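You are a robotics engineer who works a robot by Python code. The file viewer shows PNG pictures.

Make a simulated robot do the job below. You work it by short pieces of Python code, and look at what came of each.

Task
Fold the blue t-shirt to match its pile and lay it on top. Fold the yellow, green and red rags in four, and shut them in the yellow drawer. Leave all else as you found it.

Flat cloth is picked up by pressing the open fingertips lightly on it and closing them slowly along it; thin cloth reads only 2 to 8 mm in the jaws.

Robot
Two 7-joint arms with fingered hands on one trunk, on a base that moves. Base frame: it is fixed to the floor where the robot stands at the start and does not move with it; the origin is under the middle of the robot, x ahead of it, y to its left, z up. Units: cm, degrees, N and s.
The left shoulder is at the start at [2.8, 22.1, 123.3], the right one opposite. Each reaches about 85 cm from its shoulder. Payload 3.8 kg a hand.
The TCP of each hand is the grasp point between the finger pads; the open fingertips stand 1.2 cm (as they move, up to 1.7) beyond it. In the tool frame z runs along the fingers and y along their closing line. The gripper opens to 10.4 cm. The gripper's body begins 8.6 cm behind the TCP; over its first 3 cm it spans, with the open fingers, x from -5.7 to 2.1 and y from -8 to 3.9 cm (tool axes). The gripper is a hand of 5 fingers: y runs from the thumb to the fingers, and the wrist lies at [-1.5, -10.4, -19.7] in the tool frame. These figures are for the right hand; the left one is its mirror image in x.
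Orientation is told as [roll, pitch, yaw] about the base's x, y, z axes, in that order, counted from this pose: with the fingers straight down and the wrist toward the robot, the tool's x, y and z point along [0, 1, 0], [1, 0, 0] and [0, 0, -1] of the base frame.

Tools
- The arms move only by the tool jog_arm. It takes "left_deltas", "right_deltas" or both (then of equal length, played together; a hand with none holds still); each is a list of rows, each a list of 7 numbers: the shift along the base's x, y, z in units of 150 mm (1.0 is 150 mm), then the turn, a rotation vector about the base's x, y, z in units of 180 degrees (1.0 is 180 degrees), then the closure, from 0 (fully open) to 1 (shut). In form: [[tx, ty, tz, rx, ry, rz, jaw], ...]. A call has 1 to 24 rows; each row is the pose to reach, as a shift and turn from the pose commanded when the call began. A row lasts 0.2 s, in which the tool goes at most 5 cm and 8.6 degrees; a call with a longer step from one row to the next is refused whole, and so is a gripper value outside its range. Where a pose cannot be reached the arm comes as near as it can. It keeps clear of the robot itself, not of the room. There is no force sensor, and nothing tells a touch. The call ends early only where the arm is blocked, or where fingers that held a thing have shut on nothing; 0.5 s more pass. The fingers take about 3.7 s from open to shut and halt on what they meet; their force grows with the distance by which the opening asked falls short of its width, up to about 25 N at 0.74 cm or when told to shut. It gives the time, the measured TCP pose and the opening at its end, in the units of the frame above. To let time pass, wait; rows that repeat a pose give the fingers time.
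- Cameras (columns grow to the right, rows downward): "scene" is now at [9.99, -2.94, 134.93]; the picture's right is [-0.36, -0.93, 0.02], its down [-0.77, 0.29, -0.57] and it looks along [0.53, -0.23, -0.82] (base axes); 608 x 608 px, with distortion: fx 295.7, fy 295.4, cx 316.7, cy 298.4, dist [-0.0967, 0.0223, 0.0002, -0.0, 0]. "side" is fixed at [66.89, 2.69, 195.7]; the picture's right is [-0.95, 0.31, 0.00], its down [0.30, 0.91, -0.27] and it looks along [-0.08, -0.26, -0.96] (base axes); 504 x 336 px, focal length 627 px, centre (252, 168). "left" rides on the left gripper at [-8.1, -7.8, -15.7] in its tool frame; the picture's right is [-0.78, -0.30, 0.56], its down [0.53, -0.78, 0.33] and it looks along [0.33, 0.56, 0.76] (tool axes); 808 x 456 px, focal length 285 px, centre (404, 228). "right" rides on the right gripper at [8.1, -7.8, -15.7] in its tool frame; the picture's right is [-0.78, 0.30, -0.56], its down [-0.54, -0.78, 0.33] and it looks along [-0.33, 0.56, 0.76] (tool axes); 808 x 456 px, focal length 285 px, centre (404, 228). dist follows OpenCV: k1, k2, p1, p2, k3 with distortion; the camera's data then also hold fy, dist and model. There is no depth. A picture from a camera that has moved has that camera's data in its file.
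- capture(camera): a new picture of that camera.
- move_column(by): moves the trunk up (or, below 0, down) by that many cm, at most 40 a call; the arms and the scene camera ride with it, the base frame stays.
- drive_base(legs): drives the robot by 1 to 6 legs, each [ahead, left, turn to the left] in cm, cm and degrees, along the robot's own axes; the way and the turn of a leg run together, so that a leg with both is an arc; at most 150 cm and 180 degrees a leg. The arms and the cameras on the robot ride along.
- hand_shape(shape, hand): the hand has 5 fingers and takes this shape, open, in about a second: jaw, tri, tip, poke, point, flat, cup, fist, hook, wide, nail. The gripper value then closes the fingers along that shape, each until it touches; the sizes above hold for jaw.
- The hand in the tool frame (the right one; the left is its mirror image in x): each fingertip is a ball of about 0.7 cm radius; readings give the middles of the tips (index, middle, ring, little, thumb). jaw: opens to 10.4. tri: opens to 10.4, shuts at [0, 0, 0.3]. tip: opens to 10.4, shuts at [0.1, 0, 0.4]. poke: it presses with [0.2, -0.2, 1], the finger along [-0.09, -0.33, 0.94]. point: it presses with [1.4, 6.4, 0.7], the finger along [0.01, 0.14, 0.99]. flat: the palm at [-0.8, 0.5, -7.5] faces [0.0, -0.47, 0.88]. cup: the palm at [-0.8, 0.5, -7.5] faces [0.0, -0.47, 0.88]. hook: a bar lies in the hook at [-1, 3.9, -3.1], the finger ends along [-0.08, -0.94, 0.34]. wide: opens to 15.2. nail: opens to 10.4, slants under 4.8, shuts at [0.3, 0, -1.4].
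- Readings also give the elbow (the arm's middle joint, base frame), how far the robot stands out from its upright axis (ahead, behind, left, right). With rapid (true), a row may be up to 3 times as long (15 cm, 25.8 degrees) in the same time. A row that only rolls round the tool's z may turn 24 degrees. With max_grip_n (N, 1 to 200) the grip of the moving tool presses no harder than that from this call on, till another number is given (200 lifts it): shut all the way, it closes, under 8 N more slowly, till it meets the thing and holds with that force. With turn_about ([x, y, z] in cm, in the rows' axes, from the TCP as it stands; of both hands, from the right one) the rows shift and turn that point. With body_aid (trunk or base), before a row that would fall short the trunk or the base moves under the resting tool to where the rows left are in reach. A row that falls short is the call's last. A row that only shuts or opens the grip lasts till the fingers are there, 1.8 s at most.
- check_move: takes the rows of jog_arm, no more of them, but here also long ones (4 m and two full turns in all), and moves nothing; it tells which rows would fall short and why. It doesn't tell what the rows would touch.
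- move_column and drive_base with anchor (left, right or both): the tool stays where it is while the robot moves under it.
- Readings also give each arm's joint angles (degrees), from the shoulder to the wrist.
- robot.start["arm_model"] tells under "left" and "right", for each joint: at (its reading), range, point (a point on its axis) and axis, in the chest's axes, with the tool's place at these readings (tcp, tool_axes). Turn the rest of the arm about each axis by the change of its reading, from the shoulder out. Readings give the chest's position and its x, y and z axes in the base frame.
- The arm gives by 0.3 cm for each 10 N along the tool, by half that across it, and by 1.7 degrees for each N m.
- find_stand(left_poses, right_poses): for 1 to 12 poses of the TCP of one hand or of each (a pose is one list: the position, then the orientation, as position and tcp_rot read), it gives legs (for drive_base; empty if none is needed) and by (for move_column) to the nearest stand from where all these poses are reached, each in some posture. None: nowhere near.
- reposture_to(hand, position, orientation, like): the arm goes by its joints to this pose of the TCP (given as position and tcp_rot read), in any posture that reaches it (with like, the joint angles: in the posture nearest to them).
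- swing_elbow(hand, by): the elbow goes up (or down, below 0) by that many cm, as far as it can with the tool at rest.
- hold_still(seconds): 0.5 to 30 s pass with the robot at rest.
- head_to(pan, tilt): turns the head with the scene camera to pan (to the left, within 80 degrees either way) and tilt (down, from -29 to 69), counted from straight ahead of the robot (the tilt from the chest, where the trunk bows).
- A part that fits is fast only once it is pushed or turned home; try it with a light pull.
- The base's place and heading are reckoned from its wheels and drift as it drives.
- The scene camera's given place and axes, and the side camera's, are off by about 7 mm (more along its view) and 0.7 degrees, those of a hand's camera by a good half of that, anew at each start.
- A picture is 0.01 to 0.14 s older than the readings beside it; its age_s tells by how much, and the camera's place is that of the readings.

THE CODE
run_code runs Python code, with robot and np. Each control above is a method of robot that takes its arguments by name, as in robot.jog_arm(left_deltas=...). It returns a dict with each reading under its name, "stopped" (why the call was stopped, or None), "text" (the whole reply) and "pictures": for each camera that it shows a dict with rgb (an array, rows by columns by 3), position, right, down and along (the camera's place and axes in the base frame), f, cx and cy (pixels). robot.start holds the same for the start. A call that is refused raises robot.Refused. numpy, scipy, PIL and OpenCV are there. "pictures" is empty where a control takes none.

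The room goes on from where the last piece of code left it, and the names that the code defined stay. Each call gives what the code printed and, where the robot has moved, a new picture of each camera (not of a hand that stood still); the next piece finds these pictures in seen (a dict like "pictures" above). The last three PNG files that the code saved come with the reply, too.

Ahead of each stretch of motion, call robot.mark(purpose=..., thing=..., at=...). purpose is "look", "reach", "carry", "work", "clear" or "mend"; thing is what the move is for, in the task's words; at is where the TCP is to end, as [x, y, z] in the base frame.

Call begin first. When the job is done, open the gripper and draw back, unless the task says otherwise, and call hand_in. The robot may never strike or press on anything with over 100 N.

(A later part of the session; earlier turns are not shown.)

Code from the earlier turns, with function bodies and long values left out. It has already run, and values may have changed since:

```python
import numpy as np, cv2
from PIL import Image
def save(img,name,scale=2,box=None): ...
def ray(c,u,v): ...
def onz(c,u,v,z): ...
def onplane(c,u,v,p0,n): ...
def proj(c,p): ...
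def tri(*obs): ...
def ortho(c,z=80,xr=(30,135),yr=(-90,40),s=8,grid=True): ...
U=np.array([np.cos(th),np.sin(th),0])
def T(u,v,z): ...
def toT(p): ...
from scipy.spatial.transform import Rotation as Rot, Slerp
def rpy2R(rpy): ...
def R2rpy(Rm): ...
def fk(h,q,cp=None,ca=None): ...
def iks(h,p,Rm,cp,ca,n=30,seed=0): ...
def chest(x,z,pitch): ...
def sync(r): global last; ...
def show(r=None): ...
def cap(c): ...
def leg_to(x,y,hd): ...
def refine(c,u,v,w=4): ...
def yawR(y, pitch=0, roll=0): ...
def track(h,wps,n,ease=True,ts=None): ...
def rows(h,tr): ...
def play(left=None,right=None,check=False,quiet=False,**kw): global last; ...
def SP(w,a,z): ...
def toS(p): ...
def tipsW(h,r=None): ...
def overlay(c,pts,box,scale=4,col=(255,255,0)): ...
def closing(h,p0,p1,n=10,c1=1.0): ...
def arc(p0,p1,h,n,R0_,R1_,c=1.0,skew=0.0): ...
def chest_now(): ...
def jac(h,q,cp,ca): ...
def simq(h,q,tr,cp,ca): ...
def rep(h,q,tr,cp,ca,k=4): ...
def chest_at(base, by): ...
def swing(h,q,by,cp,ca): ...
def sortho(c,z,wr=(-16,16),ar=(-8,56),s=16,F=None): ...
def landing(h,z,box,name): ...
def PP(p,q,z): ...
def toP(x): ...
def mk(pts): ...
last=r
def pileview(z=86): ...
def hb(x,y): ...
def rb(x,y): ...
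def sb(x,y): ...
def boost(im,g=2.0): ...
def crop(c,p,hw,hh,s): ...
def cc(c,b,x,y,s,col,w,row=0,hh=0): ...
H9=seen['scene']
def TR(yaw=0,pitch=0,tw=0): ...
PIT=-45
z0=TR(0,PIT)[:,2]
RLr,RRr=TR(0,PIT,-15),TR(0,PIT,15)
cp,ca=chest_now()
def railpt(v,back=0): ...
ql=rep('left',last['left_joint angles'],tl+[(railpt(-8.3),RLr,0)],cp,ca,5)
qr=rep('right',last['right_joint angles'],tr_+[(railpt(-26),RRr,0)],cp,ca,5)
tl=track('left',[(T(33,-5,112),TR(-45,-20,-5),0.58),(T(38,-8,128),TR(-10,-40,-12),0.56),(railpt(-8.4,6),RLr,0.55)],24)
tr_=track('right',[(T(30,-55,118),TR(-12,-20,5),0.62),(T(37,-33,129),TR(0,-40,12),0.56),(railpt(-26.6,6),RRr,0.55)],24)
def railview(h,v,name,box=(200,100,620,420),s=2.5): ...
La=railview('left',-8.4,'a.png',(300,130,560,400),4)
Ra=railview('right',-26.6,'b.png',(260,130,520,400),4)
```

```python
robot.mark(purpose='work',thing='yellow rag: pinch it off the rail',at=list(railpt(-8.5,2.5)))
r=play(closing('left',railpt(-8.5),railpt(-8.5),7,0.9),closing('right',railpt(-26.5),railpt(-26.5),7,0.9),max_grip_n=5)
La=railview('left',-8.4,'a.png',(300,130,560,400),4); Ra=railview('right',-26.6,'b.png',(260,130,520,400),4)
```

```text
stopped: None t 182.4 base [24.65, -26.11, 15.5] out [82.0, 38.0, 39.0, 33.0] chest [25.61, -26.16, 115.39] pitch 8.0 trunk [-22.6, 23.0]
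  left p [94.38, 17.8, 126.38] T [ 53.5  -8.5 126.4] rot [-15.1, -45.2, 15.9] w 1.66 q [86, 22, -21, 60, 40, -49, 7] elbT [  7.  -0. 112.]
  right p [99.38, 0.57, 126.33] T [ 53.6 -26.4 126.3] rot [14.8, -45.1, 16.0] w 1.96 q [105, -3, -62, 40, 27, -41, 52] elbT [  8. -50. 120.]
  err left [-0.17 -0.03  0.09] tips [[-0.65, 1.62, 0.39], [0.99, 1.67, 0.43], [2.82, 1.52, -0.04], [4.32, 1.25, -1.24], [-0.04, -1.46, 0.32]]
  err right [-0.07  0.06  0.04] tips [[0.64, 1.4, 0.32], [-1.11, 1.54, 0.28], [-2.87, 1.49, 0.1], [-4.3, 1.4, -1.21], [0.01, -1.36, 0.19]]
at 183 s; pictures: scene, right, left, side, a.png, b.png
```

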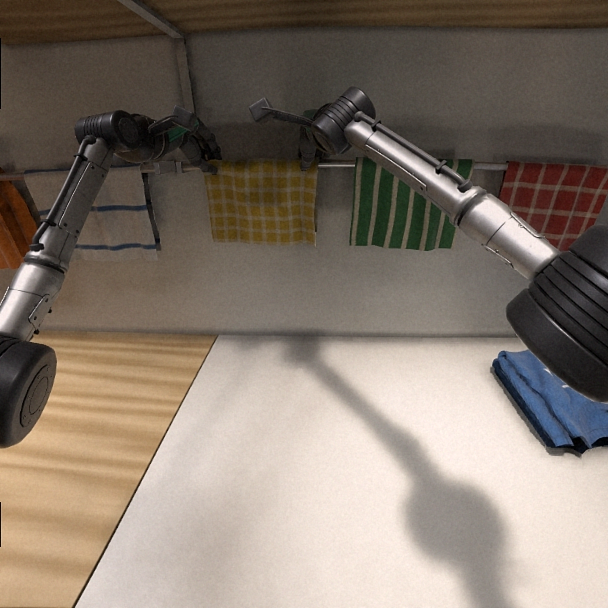

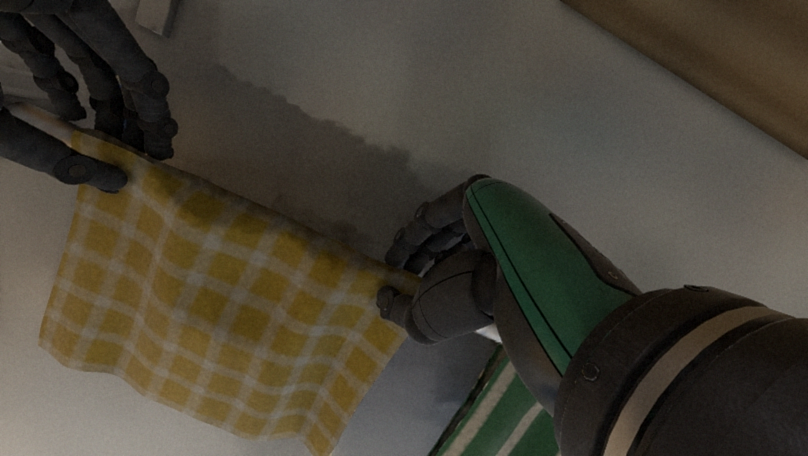

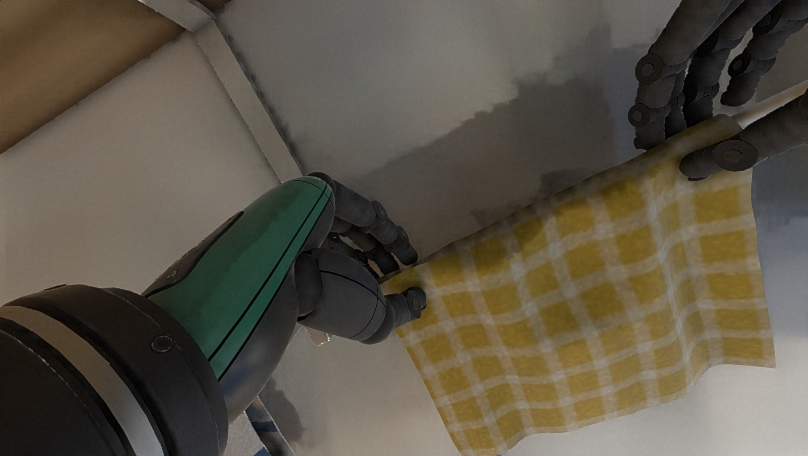

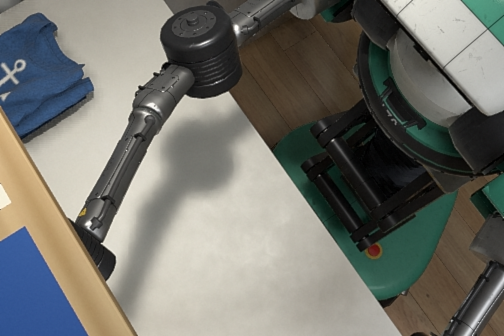

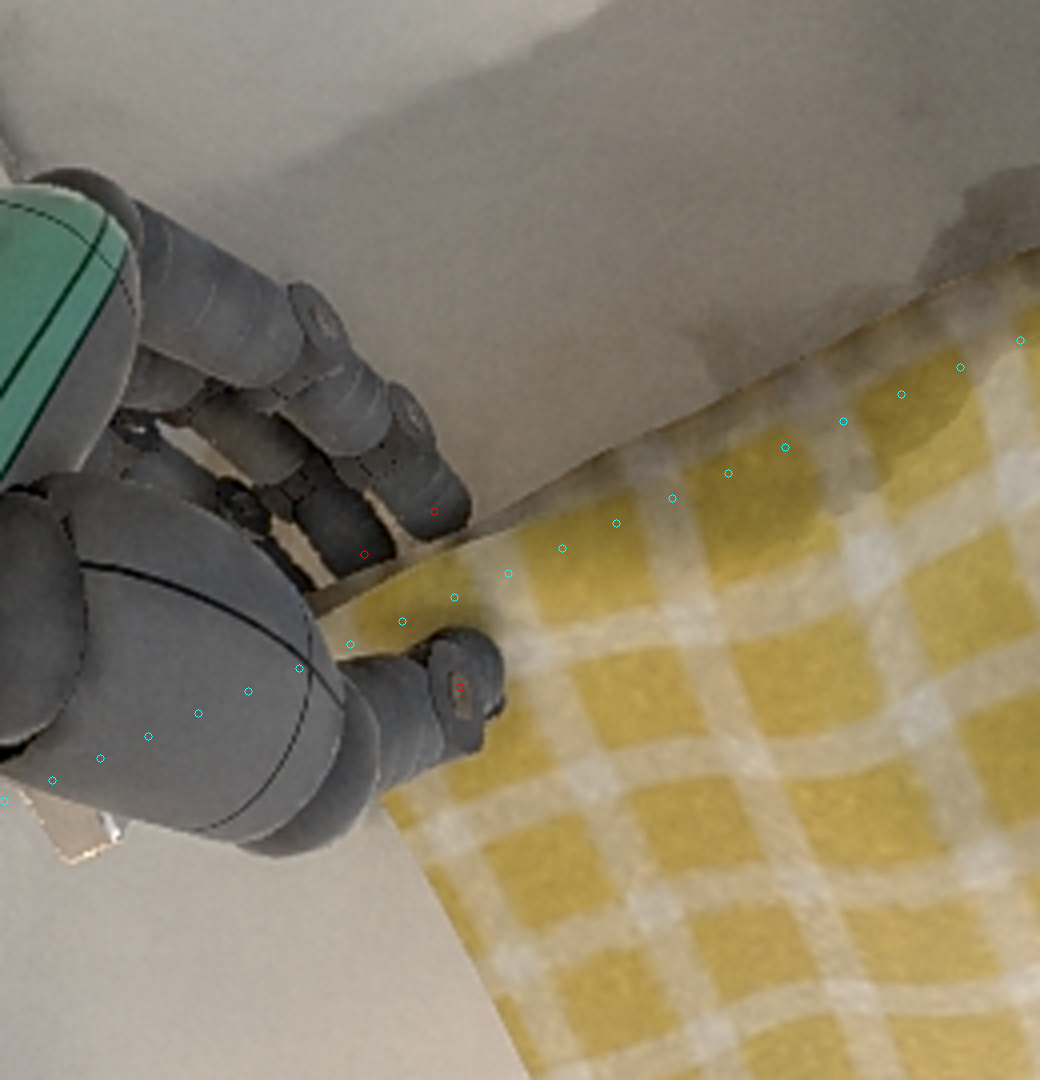

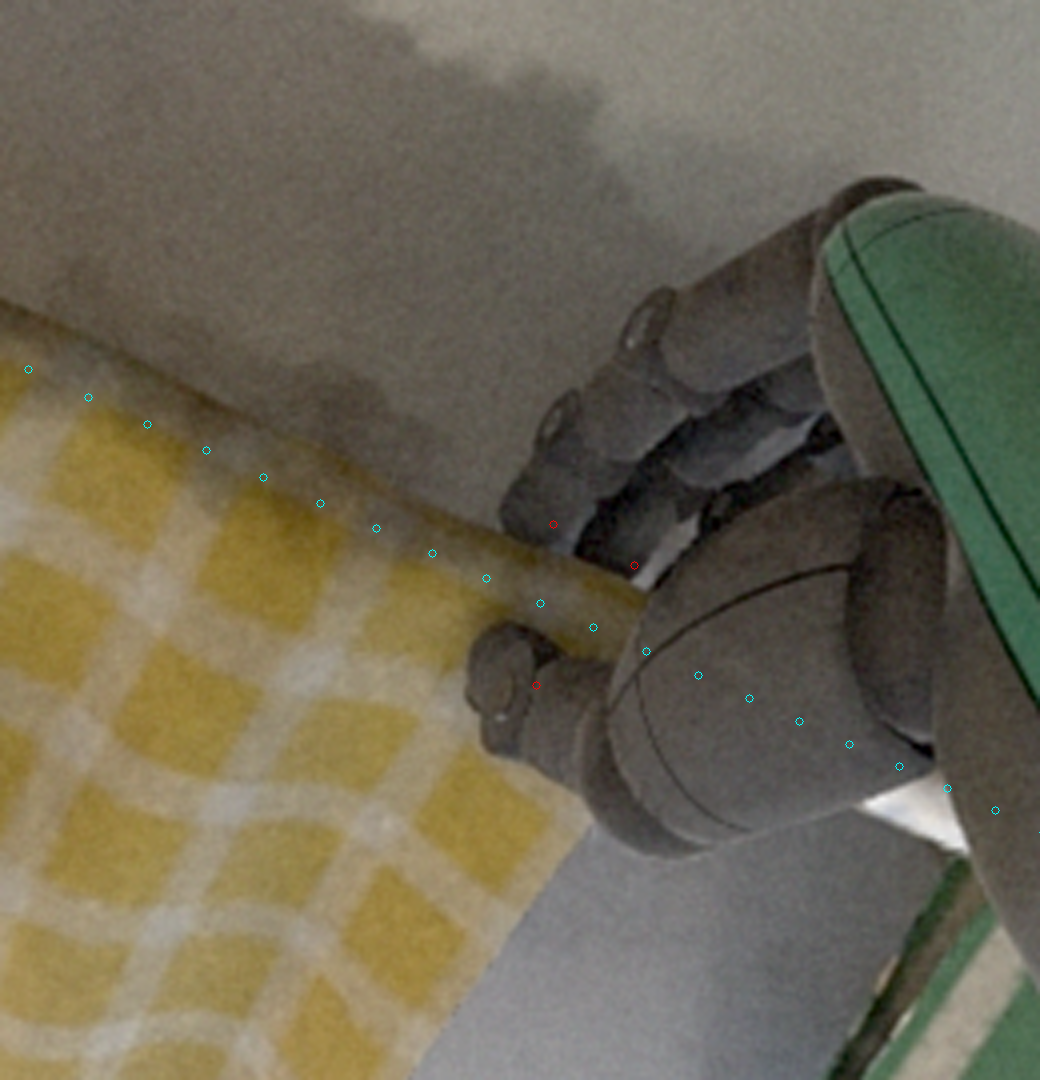

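```python
def peel(v,Rm,n=12,d=2.4): return [(railpt(v,d*(i+1)/n),Rm,1.0) for i in range(n)]
r=play(peel(-8.5,RLr),peel(-26.5,RRr),max_grip_n=8)
La=railview('left',-8.4,'a.png',(300,130,560,400),4); Ra=railview('right',-26.6,'b.png',(260,130,520,400),4)
```

```text
stopped: None t 186.4 base [24.65, -26.11, 15.5] out [80.0, 38.0, 40.0, 33.0] chest [25.71, -26.11, 115.45] pitch 8.0 trunk [-22.6, 23.0]
  left p [92.93, 17.41, 127.96] T [ 52.   -8.5 128. ] rot [-15.2, -45.1, 16.0] w 0.96 q [86, 24, -21, 64, 40, -52, 9] elbT [  7.   1. 112.]
  right p [97.83, 0.03, 128.01] T [ 52.  -26.5 128. ] rot [15.0, -45.0, 15.7] w 1.22 q [107, 1, -65, 47, 29, -45, 55] elbT [  8. -52. 121.]
  err left [ 0.02  0.04 -0.03] tips [[-0.58, 0.96, 0.23], [1.12, 1.13, 0.23], [2.84, 1.24, -0.03], [4.26, 1.03, -1.16], [-0.15, -0.45, 0.09]]
  err right [ 0.02 -0.02  0.02] tips [[0.6, 0.98, 0.19], [-1.07, 1.06, 0.25], [-2.75, 0.78, -0.01], [-4.33, 0.95, -1.27], [0.13, -0.5, -0.05]]
at 187 s; pictures: scene, right, left, side, a.png, b.png
```

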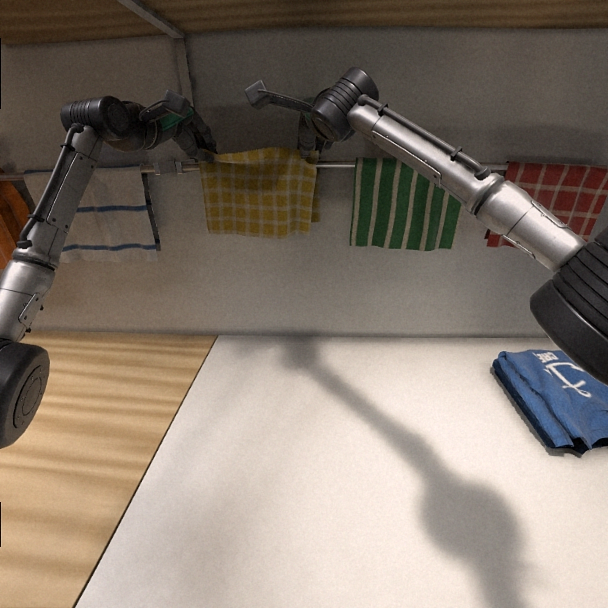

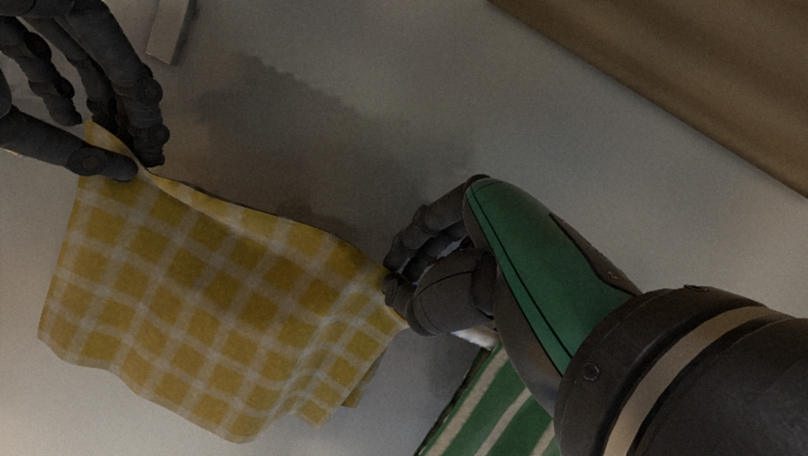

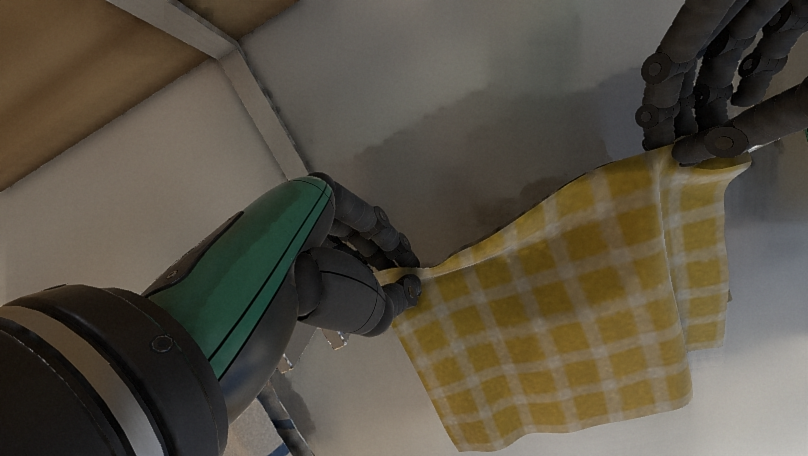

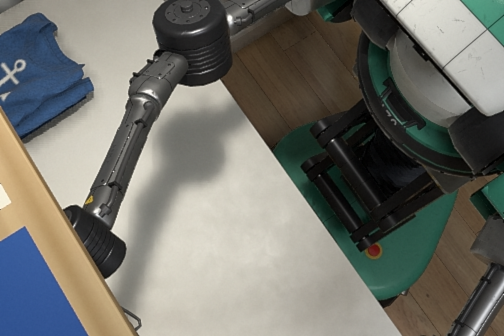

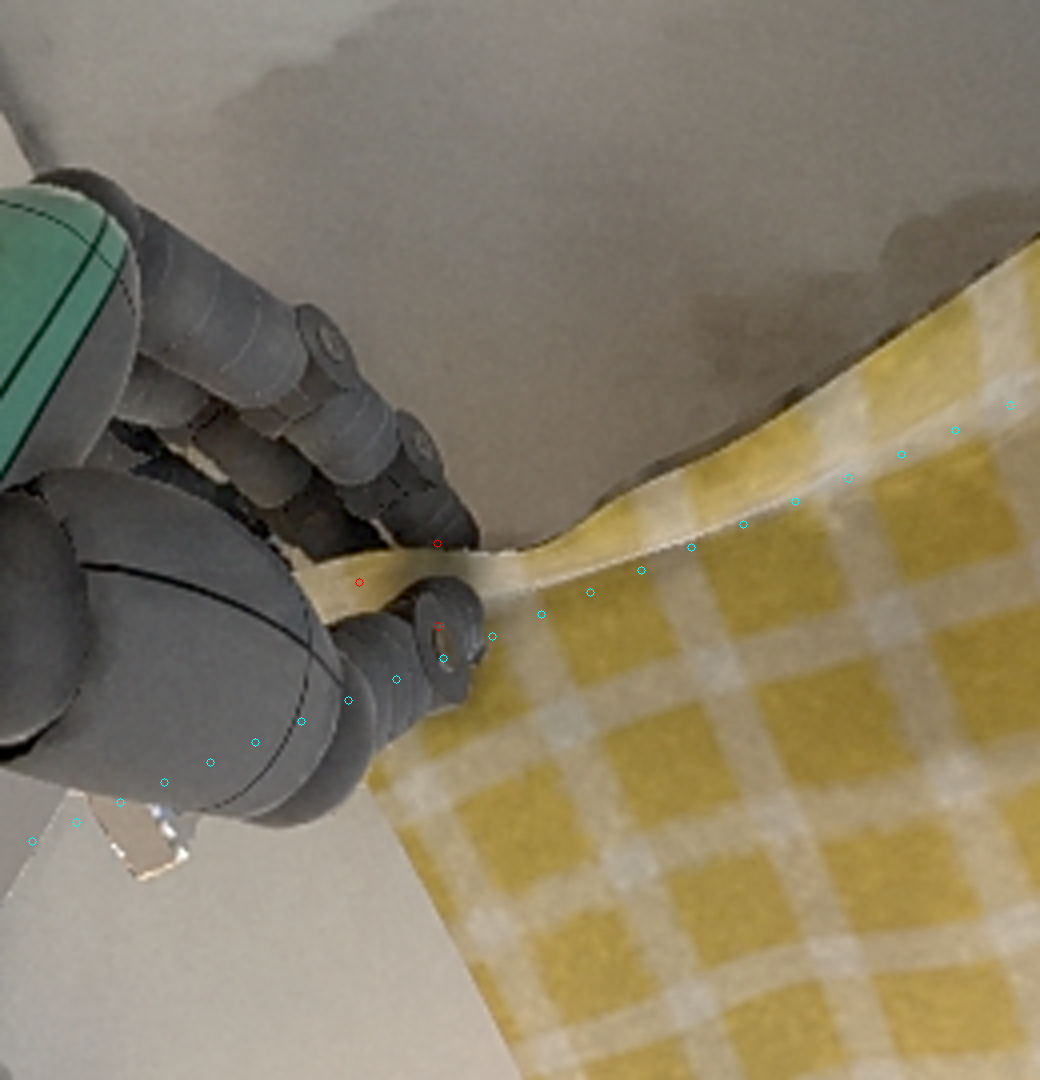

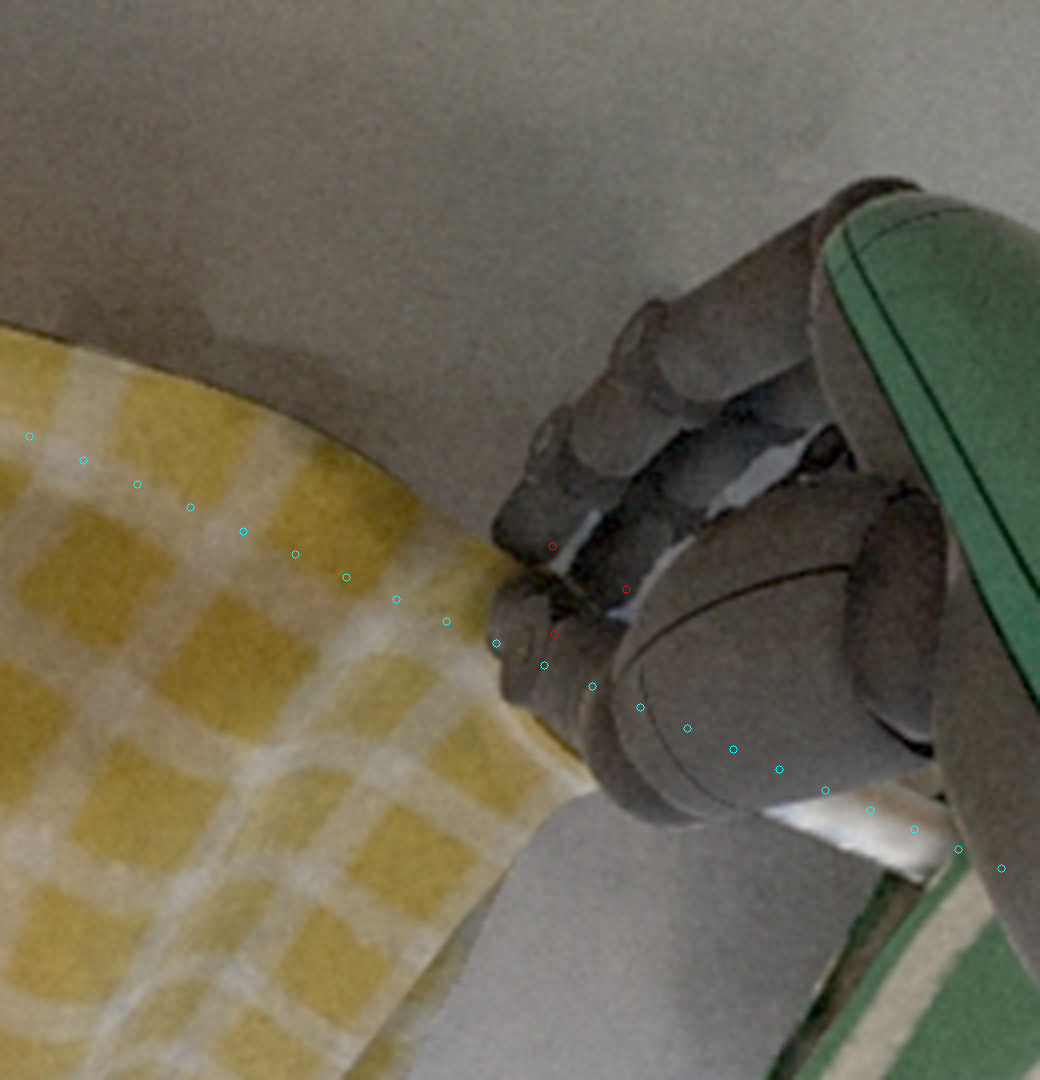

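```python
save(boost(La['rgb'],1.7),'a.png',6,(600,60,800,260)); save(boost(Ra['rgb'],2.2),'b.png',6,(30,70,230,270)); save(boost(cap('scene')['rgb'],1.7),'c.png',7,(180,110,340,250))
```

```text
at 187 s; pictures: a.png, b.png, c.png
```

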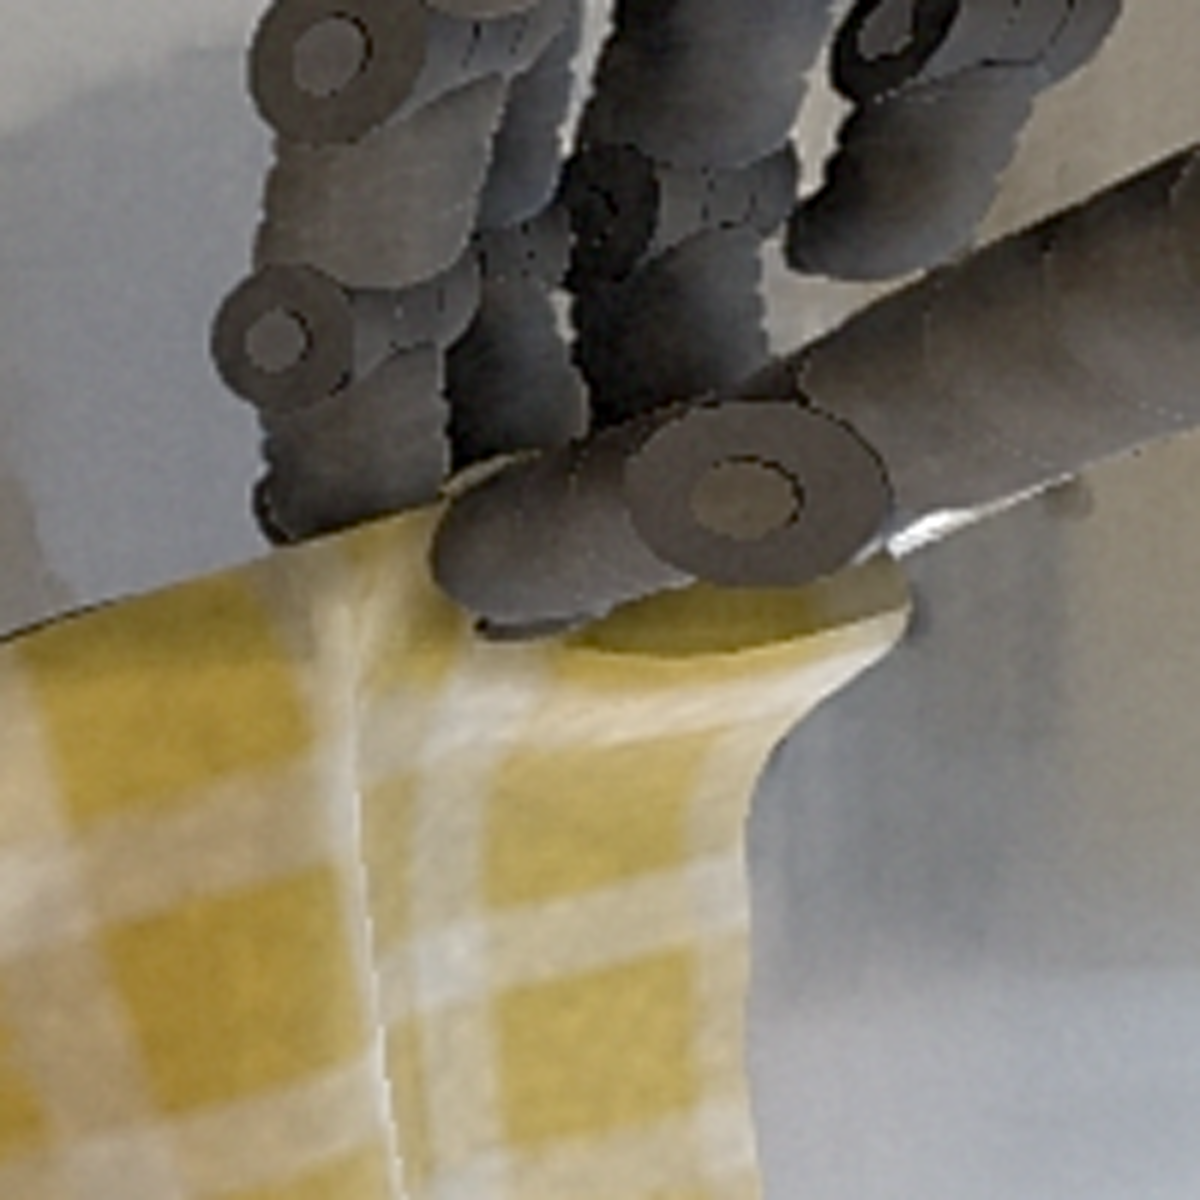

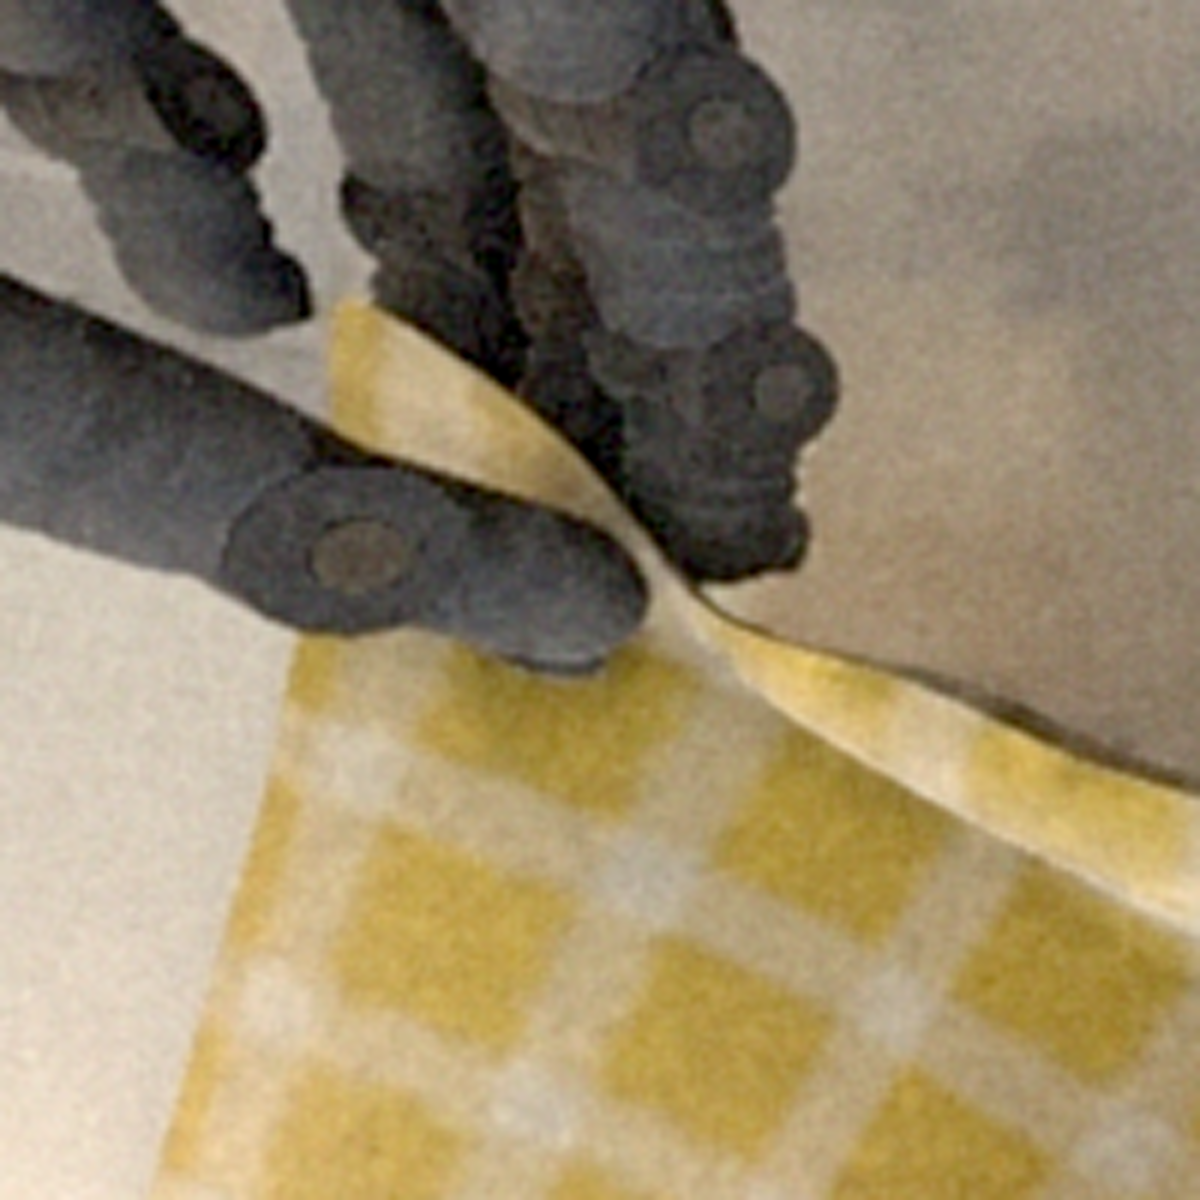

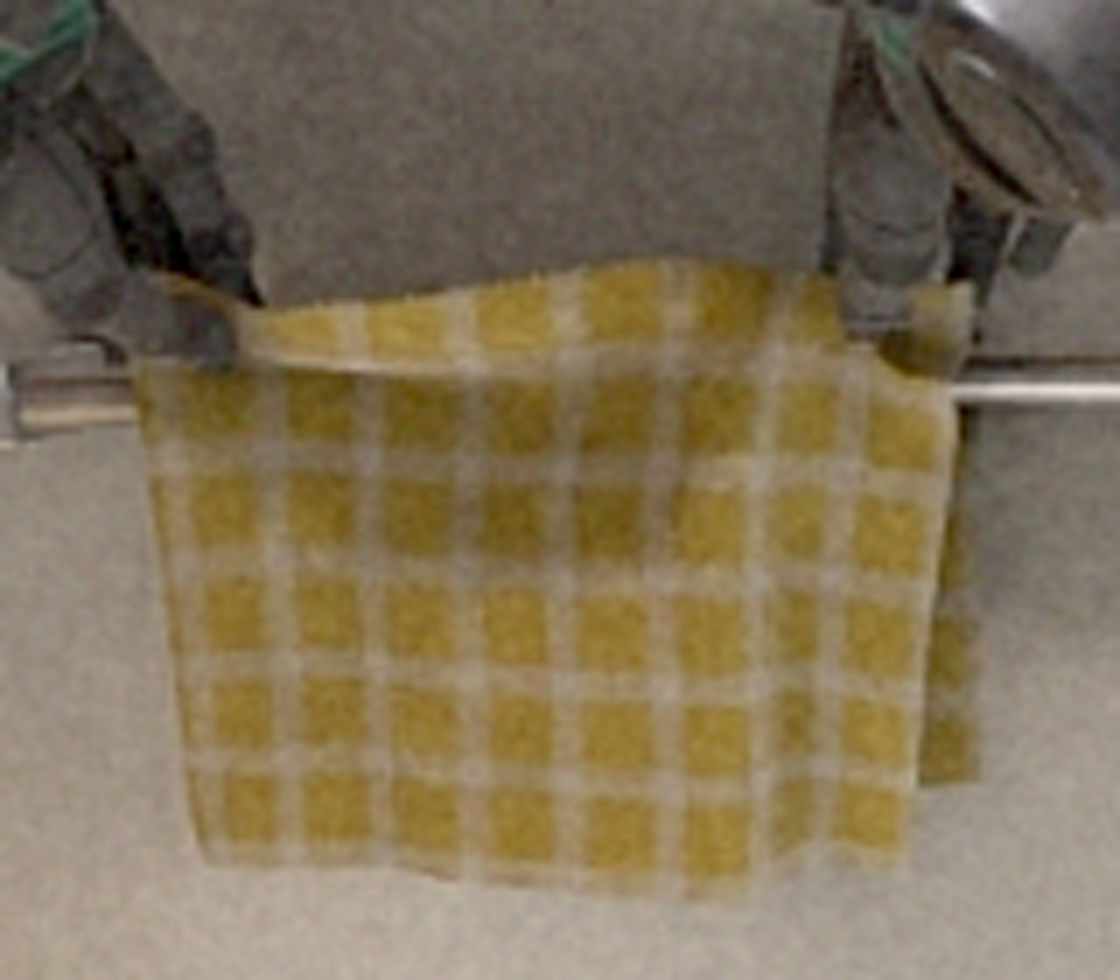

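```python
c=cap('scene'); save(boost(c['rgb'],1.2),'a.png',1.7)
cl=cap('left'); cr=cap('right')
save(np.vstack([boost(cl['rgb'],1.5),boost(cr['rgb'],1.5)]),'b.png',1.3)
cs=cap('side'); save(cs['rgb'],'c.png',2)
show()
```

```text
stopped: None t 186.4 base [24.65, -26.11, 15.5] out [80.0, 38.0, 40.0, 33.0] chest [25.71, -26.11, 115.45] pitch 8.0 trunk [-22.6, 23.0]
  left p [92.93, 17.41, 127.96] T [ 52.   -8.5 128. ] rot [-15.2, -45.1, 16.0] w 0.96 q [86, 24, -21, 64, 40, -52, 9] elbT [  7.   1. 112.]
  right p [97.83, 0.03, 128.01] T [ 52.  -26.5 128. ] rot [15.0, -45.0, 15.7] w 1.22 q [107, 1, -65, 47, 29, -45, 55] elbT [  8. -52. 121.]
at 187 s; pictures: a.png, b.png, c.png
```

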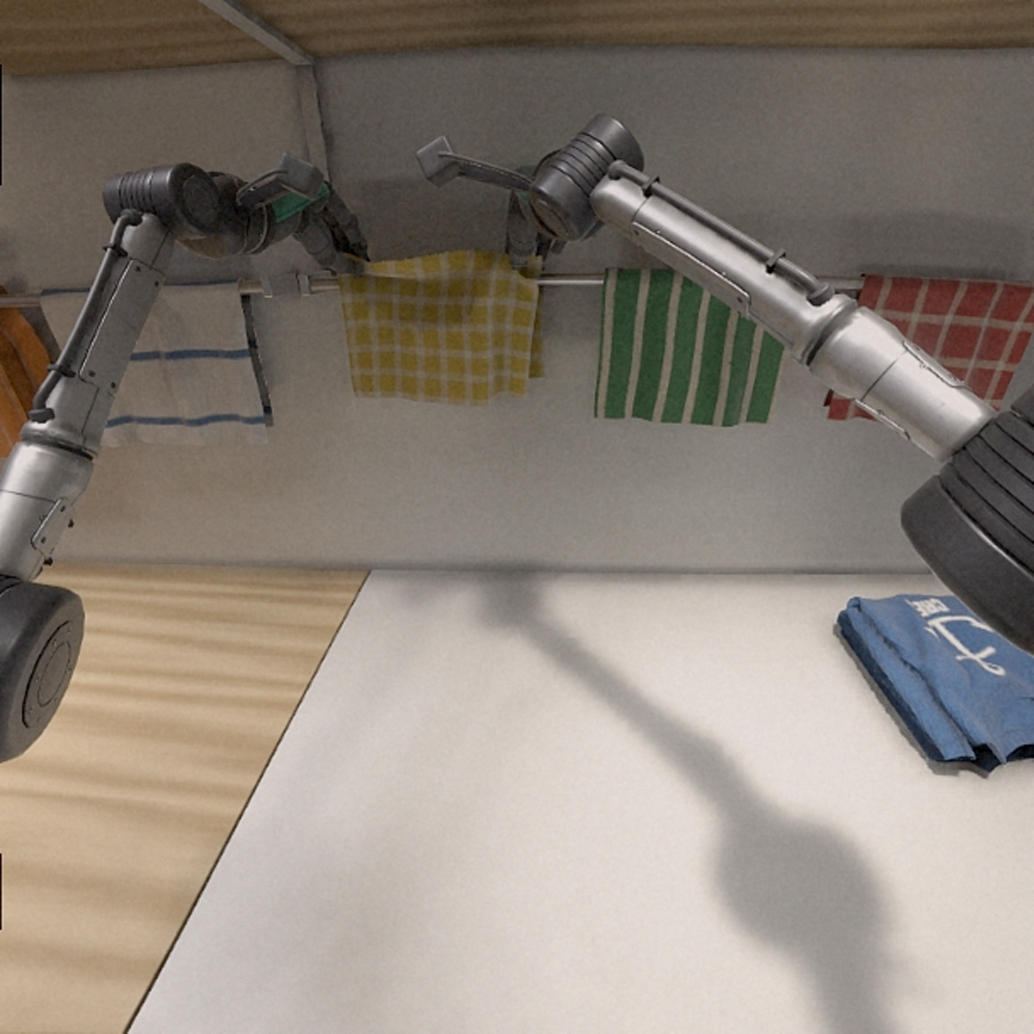

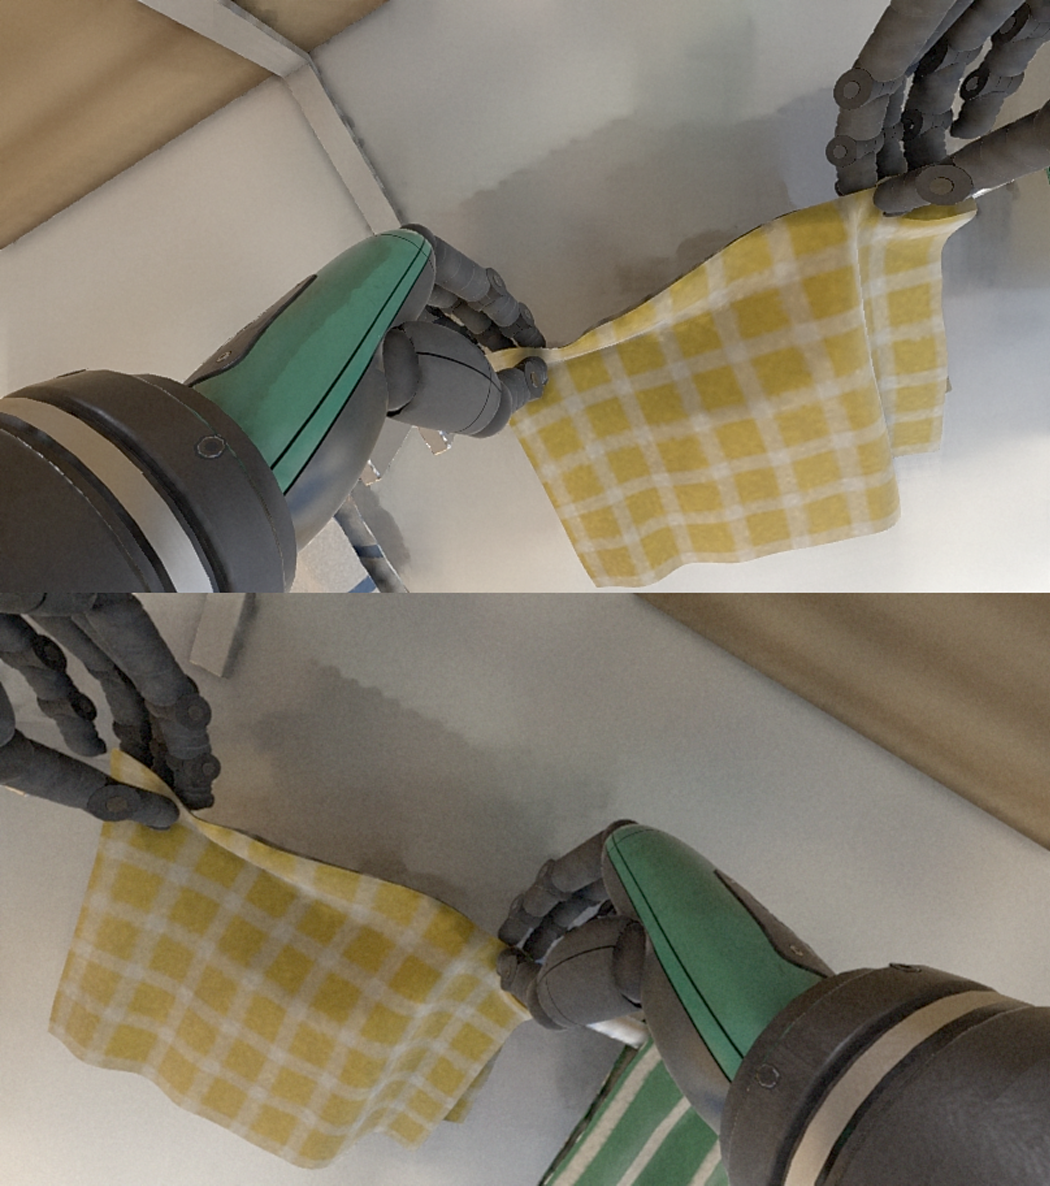

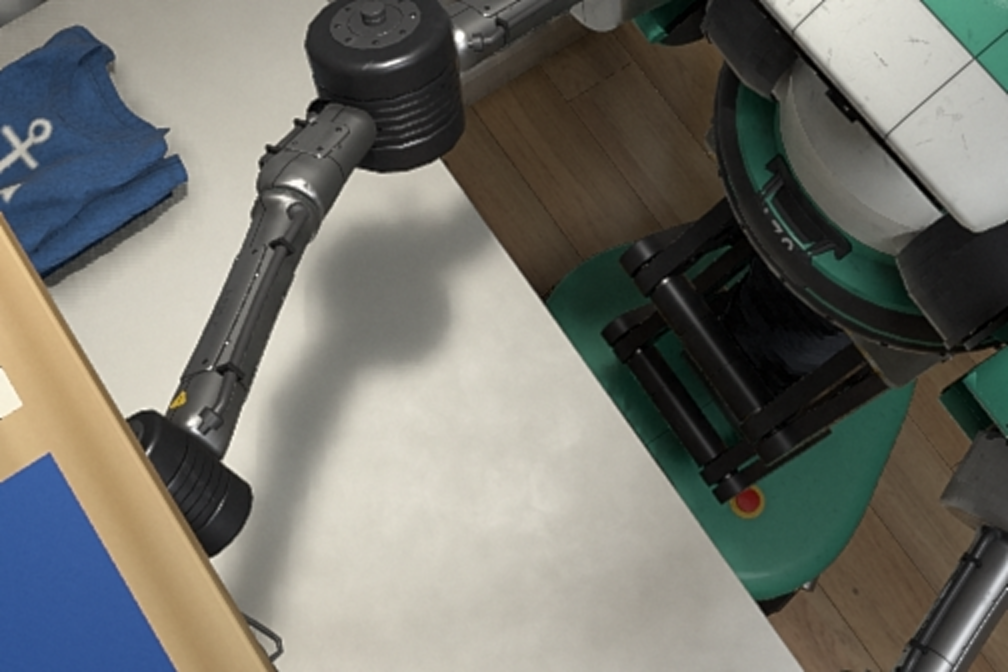

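```python
robot.mark(purpose='carry',thing='yellow rag',at=list(T(46,-8.5,130.5)))
L=track('left',[(T(46,-8.5,130.5),RLr,1.0)],6)
R_=track('right',[(T(46,-26.5,130.5),RRr,1.0)],6)
r=play(L,R_,max_grip_n=12)
cl=cap('left'); cr=cap('right')
save(np.vstack([boost(cl['rgb'],1.5),boost(cr['rgb'],1.5)]),'b.png',1.3)
```

```text
stopped: None t 188.2 base [24.65, -26.11, 15.5] out [74.0, 38.0, 43.0, 33.0] chest [25.72, -26.11, 115.38] pitch 8.0 trunk [-22.6, 23.0]
  left p [87.19, 15.75, 130.45] T [ 46.   -8.5 130.4] rot [-15.2, -45.1, 16.0] w 0.84 q [83, 29, -20, 80, 40, -62, 17] elbT [  5.   3. 111.]
  right p [92.11, -1.66, 130.52] T [ 46.  -26.6 130.5] rot [15.0, -45.0, 15.7] w 0.58 q [107, 9, -65, 67, 29, -57, 60] elbT [  8. -56. 121.]
  err left [ 0.01  0.   -0.05] tips [[-0.56, 0.89, 0.31], [1.15, 1.01, 0.31], [2.68, 0.95, -0.01], [4.24, 0.89, -1.2], [-0.12, -0.44, 0.07]]
  err right [ 0.03 -0.09  0.02] tips [[0.61, 0.89, 0.43], [-1.15, 0.95, 0.32], [-2.79, 0.55, -0.03], [-4.2, 0.7, -1.2], [-0.03, -0.41, 0.15]]
at 188 s; pictures: scene, right, left, side, b.png
```

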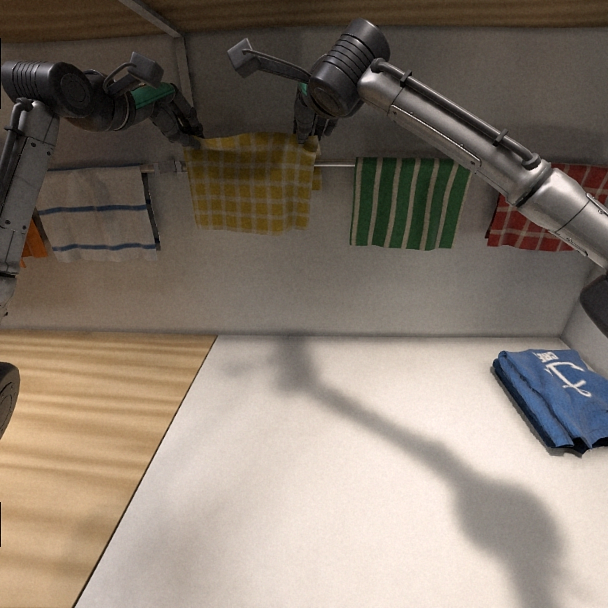

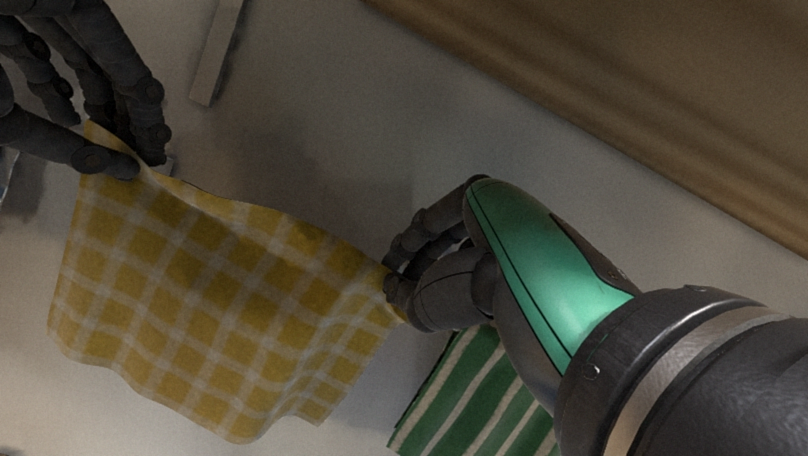

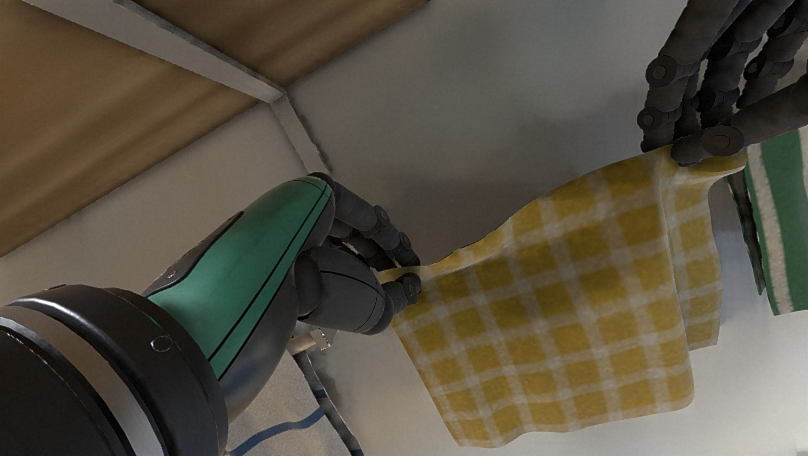

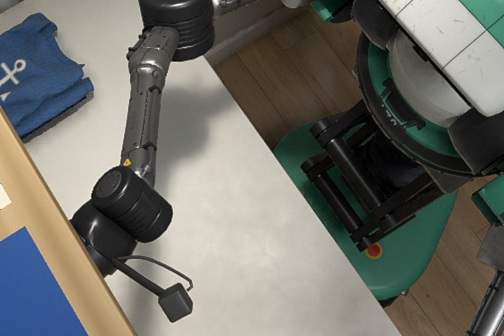

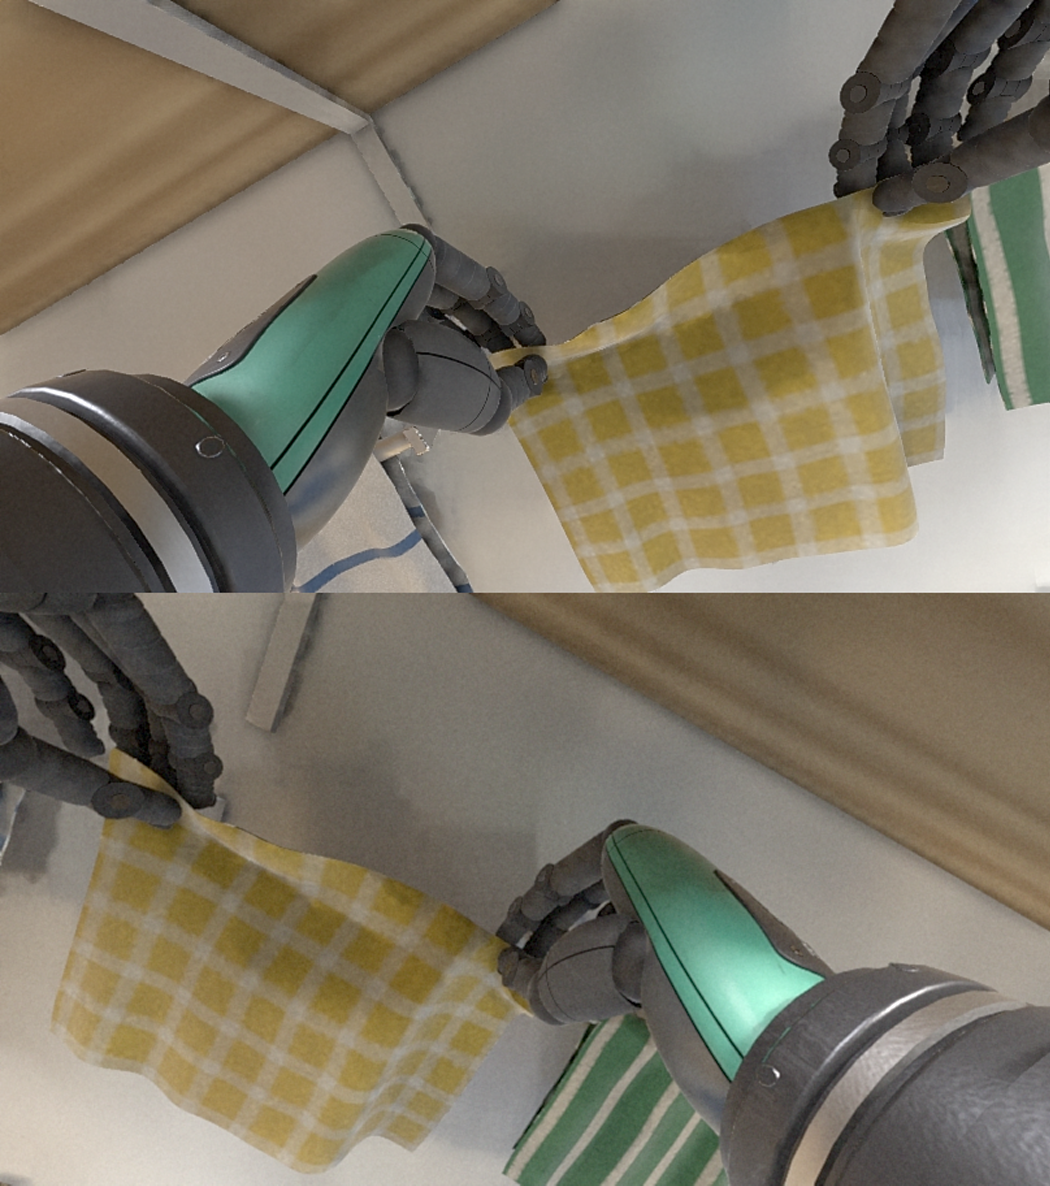

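```python
RL35=TR(0,-35,-15); RR35=TR(0,-35,15)
def path(v,Rm0,Rm1): return [(T(38,v,130.5),Rm0,1.0),(T(34.5,v,124),None,1.0),(T(37,v,108),None,1.0),(T(38,v,101.5),Rm1,1.0)]
L=track('left',path(-8.4,RLr,RL35),20); R_=track('right',path(-26.6,RRr,RR35),20)
cp,ca=chest_now()
rep('left',last['left_joint angles'],L,cp,ca); rep('right',last['right_joint angles'],R_,cp,ca)
play(L,R_,check=True)
```

```text
left 0 [81, 31, -19, 84, 40, -64, 18] elbT [  5.   4. 110.] wrT [ 24.  -2. 136.] res 0.0
   left 4 [75, 36, -15, 100, 42, -71, 24] elbT [  3.   7. 108.] wrT [ 18.  -2. 136.] res 0.0
   left 8 [55, 42, -8, 116, 41, -67, 29] elbT [ -2.   9. 102.] wrT [ 14.  -2. 129.] res 0.0
   left 12 [39, 41, -6, 118, 35, -55, 28] elbT [-7.  9. 97.] wrT [ 15.  -2. 119.] res 0.0
   left 16 [31, 39, -7, 115, 32, -48, 27] elbT [-9.  8. 95.] wrT [ 17.  -2. 113.] res 0.0
   left 19 [32, 39, -10, 111, 34, -50, 26] elbT [-8.  8. 95.] wrT [ 19.  -2. 111.] res 0.0
   right 0 [107, 11, -65, 71, 28, -60, 62] elbT [  8. -57. 121.] wrT [ 24. -33. 136.] res 0.0
   right 4 [106, 17, -64, 88, 28, -71, 67] elbT [  8. -60. 120.] wrT [ 18. -33. 136.] res 0.0
   right 8 [98, 22, -68, 104, 20, -75, 76] elbT [  7. -63. 116.] wrT [ 14. -33. 129.] res 0.0
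   right 12 [89, 25, -74, 106, 9, -70, 83] elbT [  7. -64. 112.] wrT [ 15. -33. 119.] res 0.0
   right 16 [83, 25, -78, 103, 4, -66, 87] elbT [  6. -64. 108.] wrT [ 17. -33. 113.] res 0.0
   right 19 [82, 24, -78, 99, 8, -64, 86] elbT [  6. -63. 108.] wrT [ 19. -33. 111.] res 0.0
every row is in reach
left fingertips at the last pose, as now bent (base frame): [[80.5, 13.3, 101.9], [80.3, 14.9, 101.6], [79.9, 16.5, 101.5], [78.9, 18.1, 102.1], [79.2, 13.5, 101.2]]
right fingertips at the last pose, as now bent (base frame): [[85.1, -2.9, 101.8], [85.7, -4.5, 101.6], [86.0, -6.2, 101.2], [86.2, -8.0, 102.0], [84.2, -3.9, 101.2]]
at 190 s; pictures: scene, side
```

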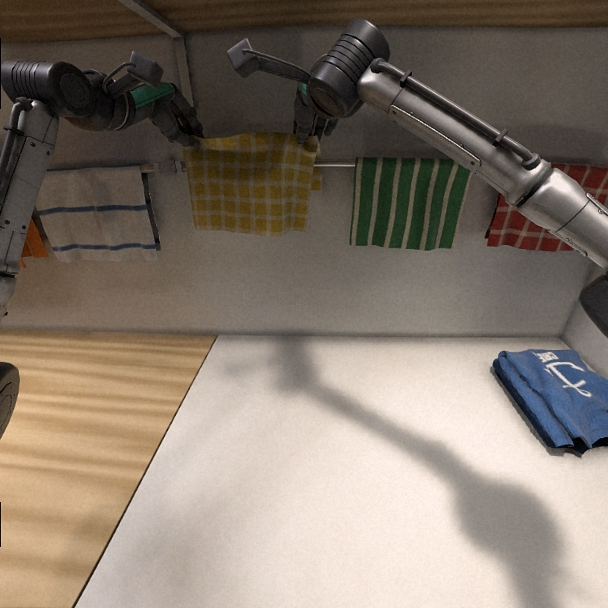

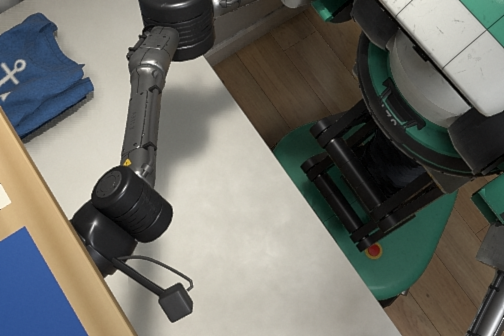

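```python
robot.mark(purpose='carry',thing='yellow rag',at=list(T(38,-8.4,101.5)))
r=play(L,R_)
c=cap('scene'); save(boost(c['rgb'],1.2),'a.png',2.5,(100,150,500,550))
```

```text
stopped: None t 194.0 base [24.65, -26.11, 15.5] out [66.0, 38.0, 48.0, 38.0] chest [25.72, -26.11, 115.29] pitch 8.1 trunk [-22.6, 23.0]
  left p [79.42, 13.64, 101.46] T [ 38.   -8.4 101.5] rot [-15.2, -34.9, 16.0] w 0.82 q [32, 39, -9, 111, 34, -50, 26] elbT [-8.  8. 95.]
  right p [84.36, -3.84, 101.51] T [ 38.  -26.6 101.5] rot [15.0, -35.1, 15.8] w 0.58 q [82, 24, -79, 99, 8, -64, 86] elbT [  6. -64. 108.]
  err left [-0.03 -0.02 -0.04] tips [[-0.56, 0.89, 0.31], [1.15, 1.01, 0.31], [2.68, 0.95, -0.01], [4.24, 0.89, -1.2], [-0.12, -0.44, 0.07]]
  err right [-0.05  0.01  0.01] tips [[0.61, 0.89, 0.43], [-1.15, 0.95, 0.32], [-2.79, 0.55, -0.03], [-4.36, 0.69, -1.13], [-0.03, -0.41, 0.15]]
at 194 s; pictures: scene, right, left, side, a.png
```

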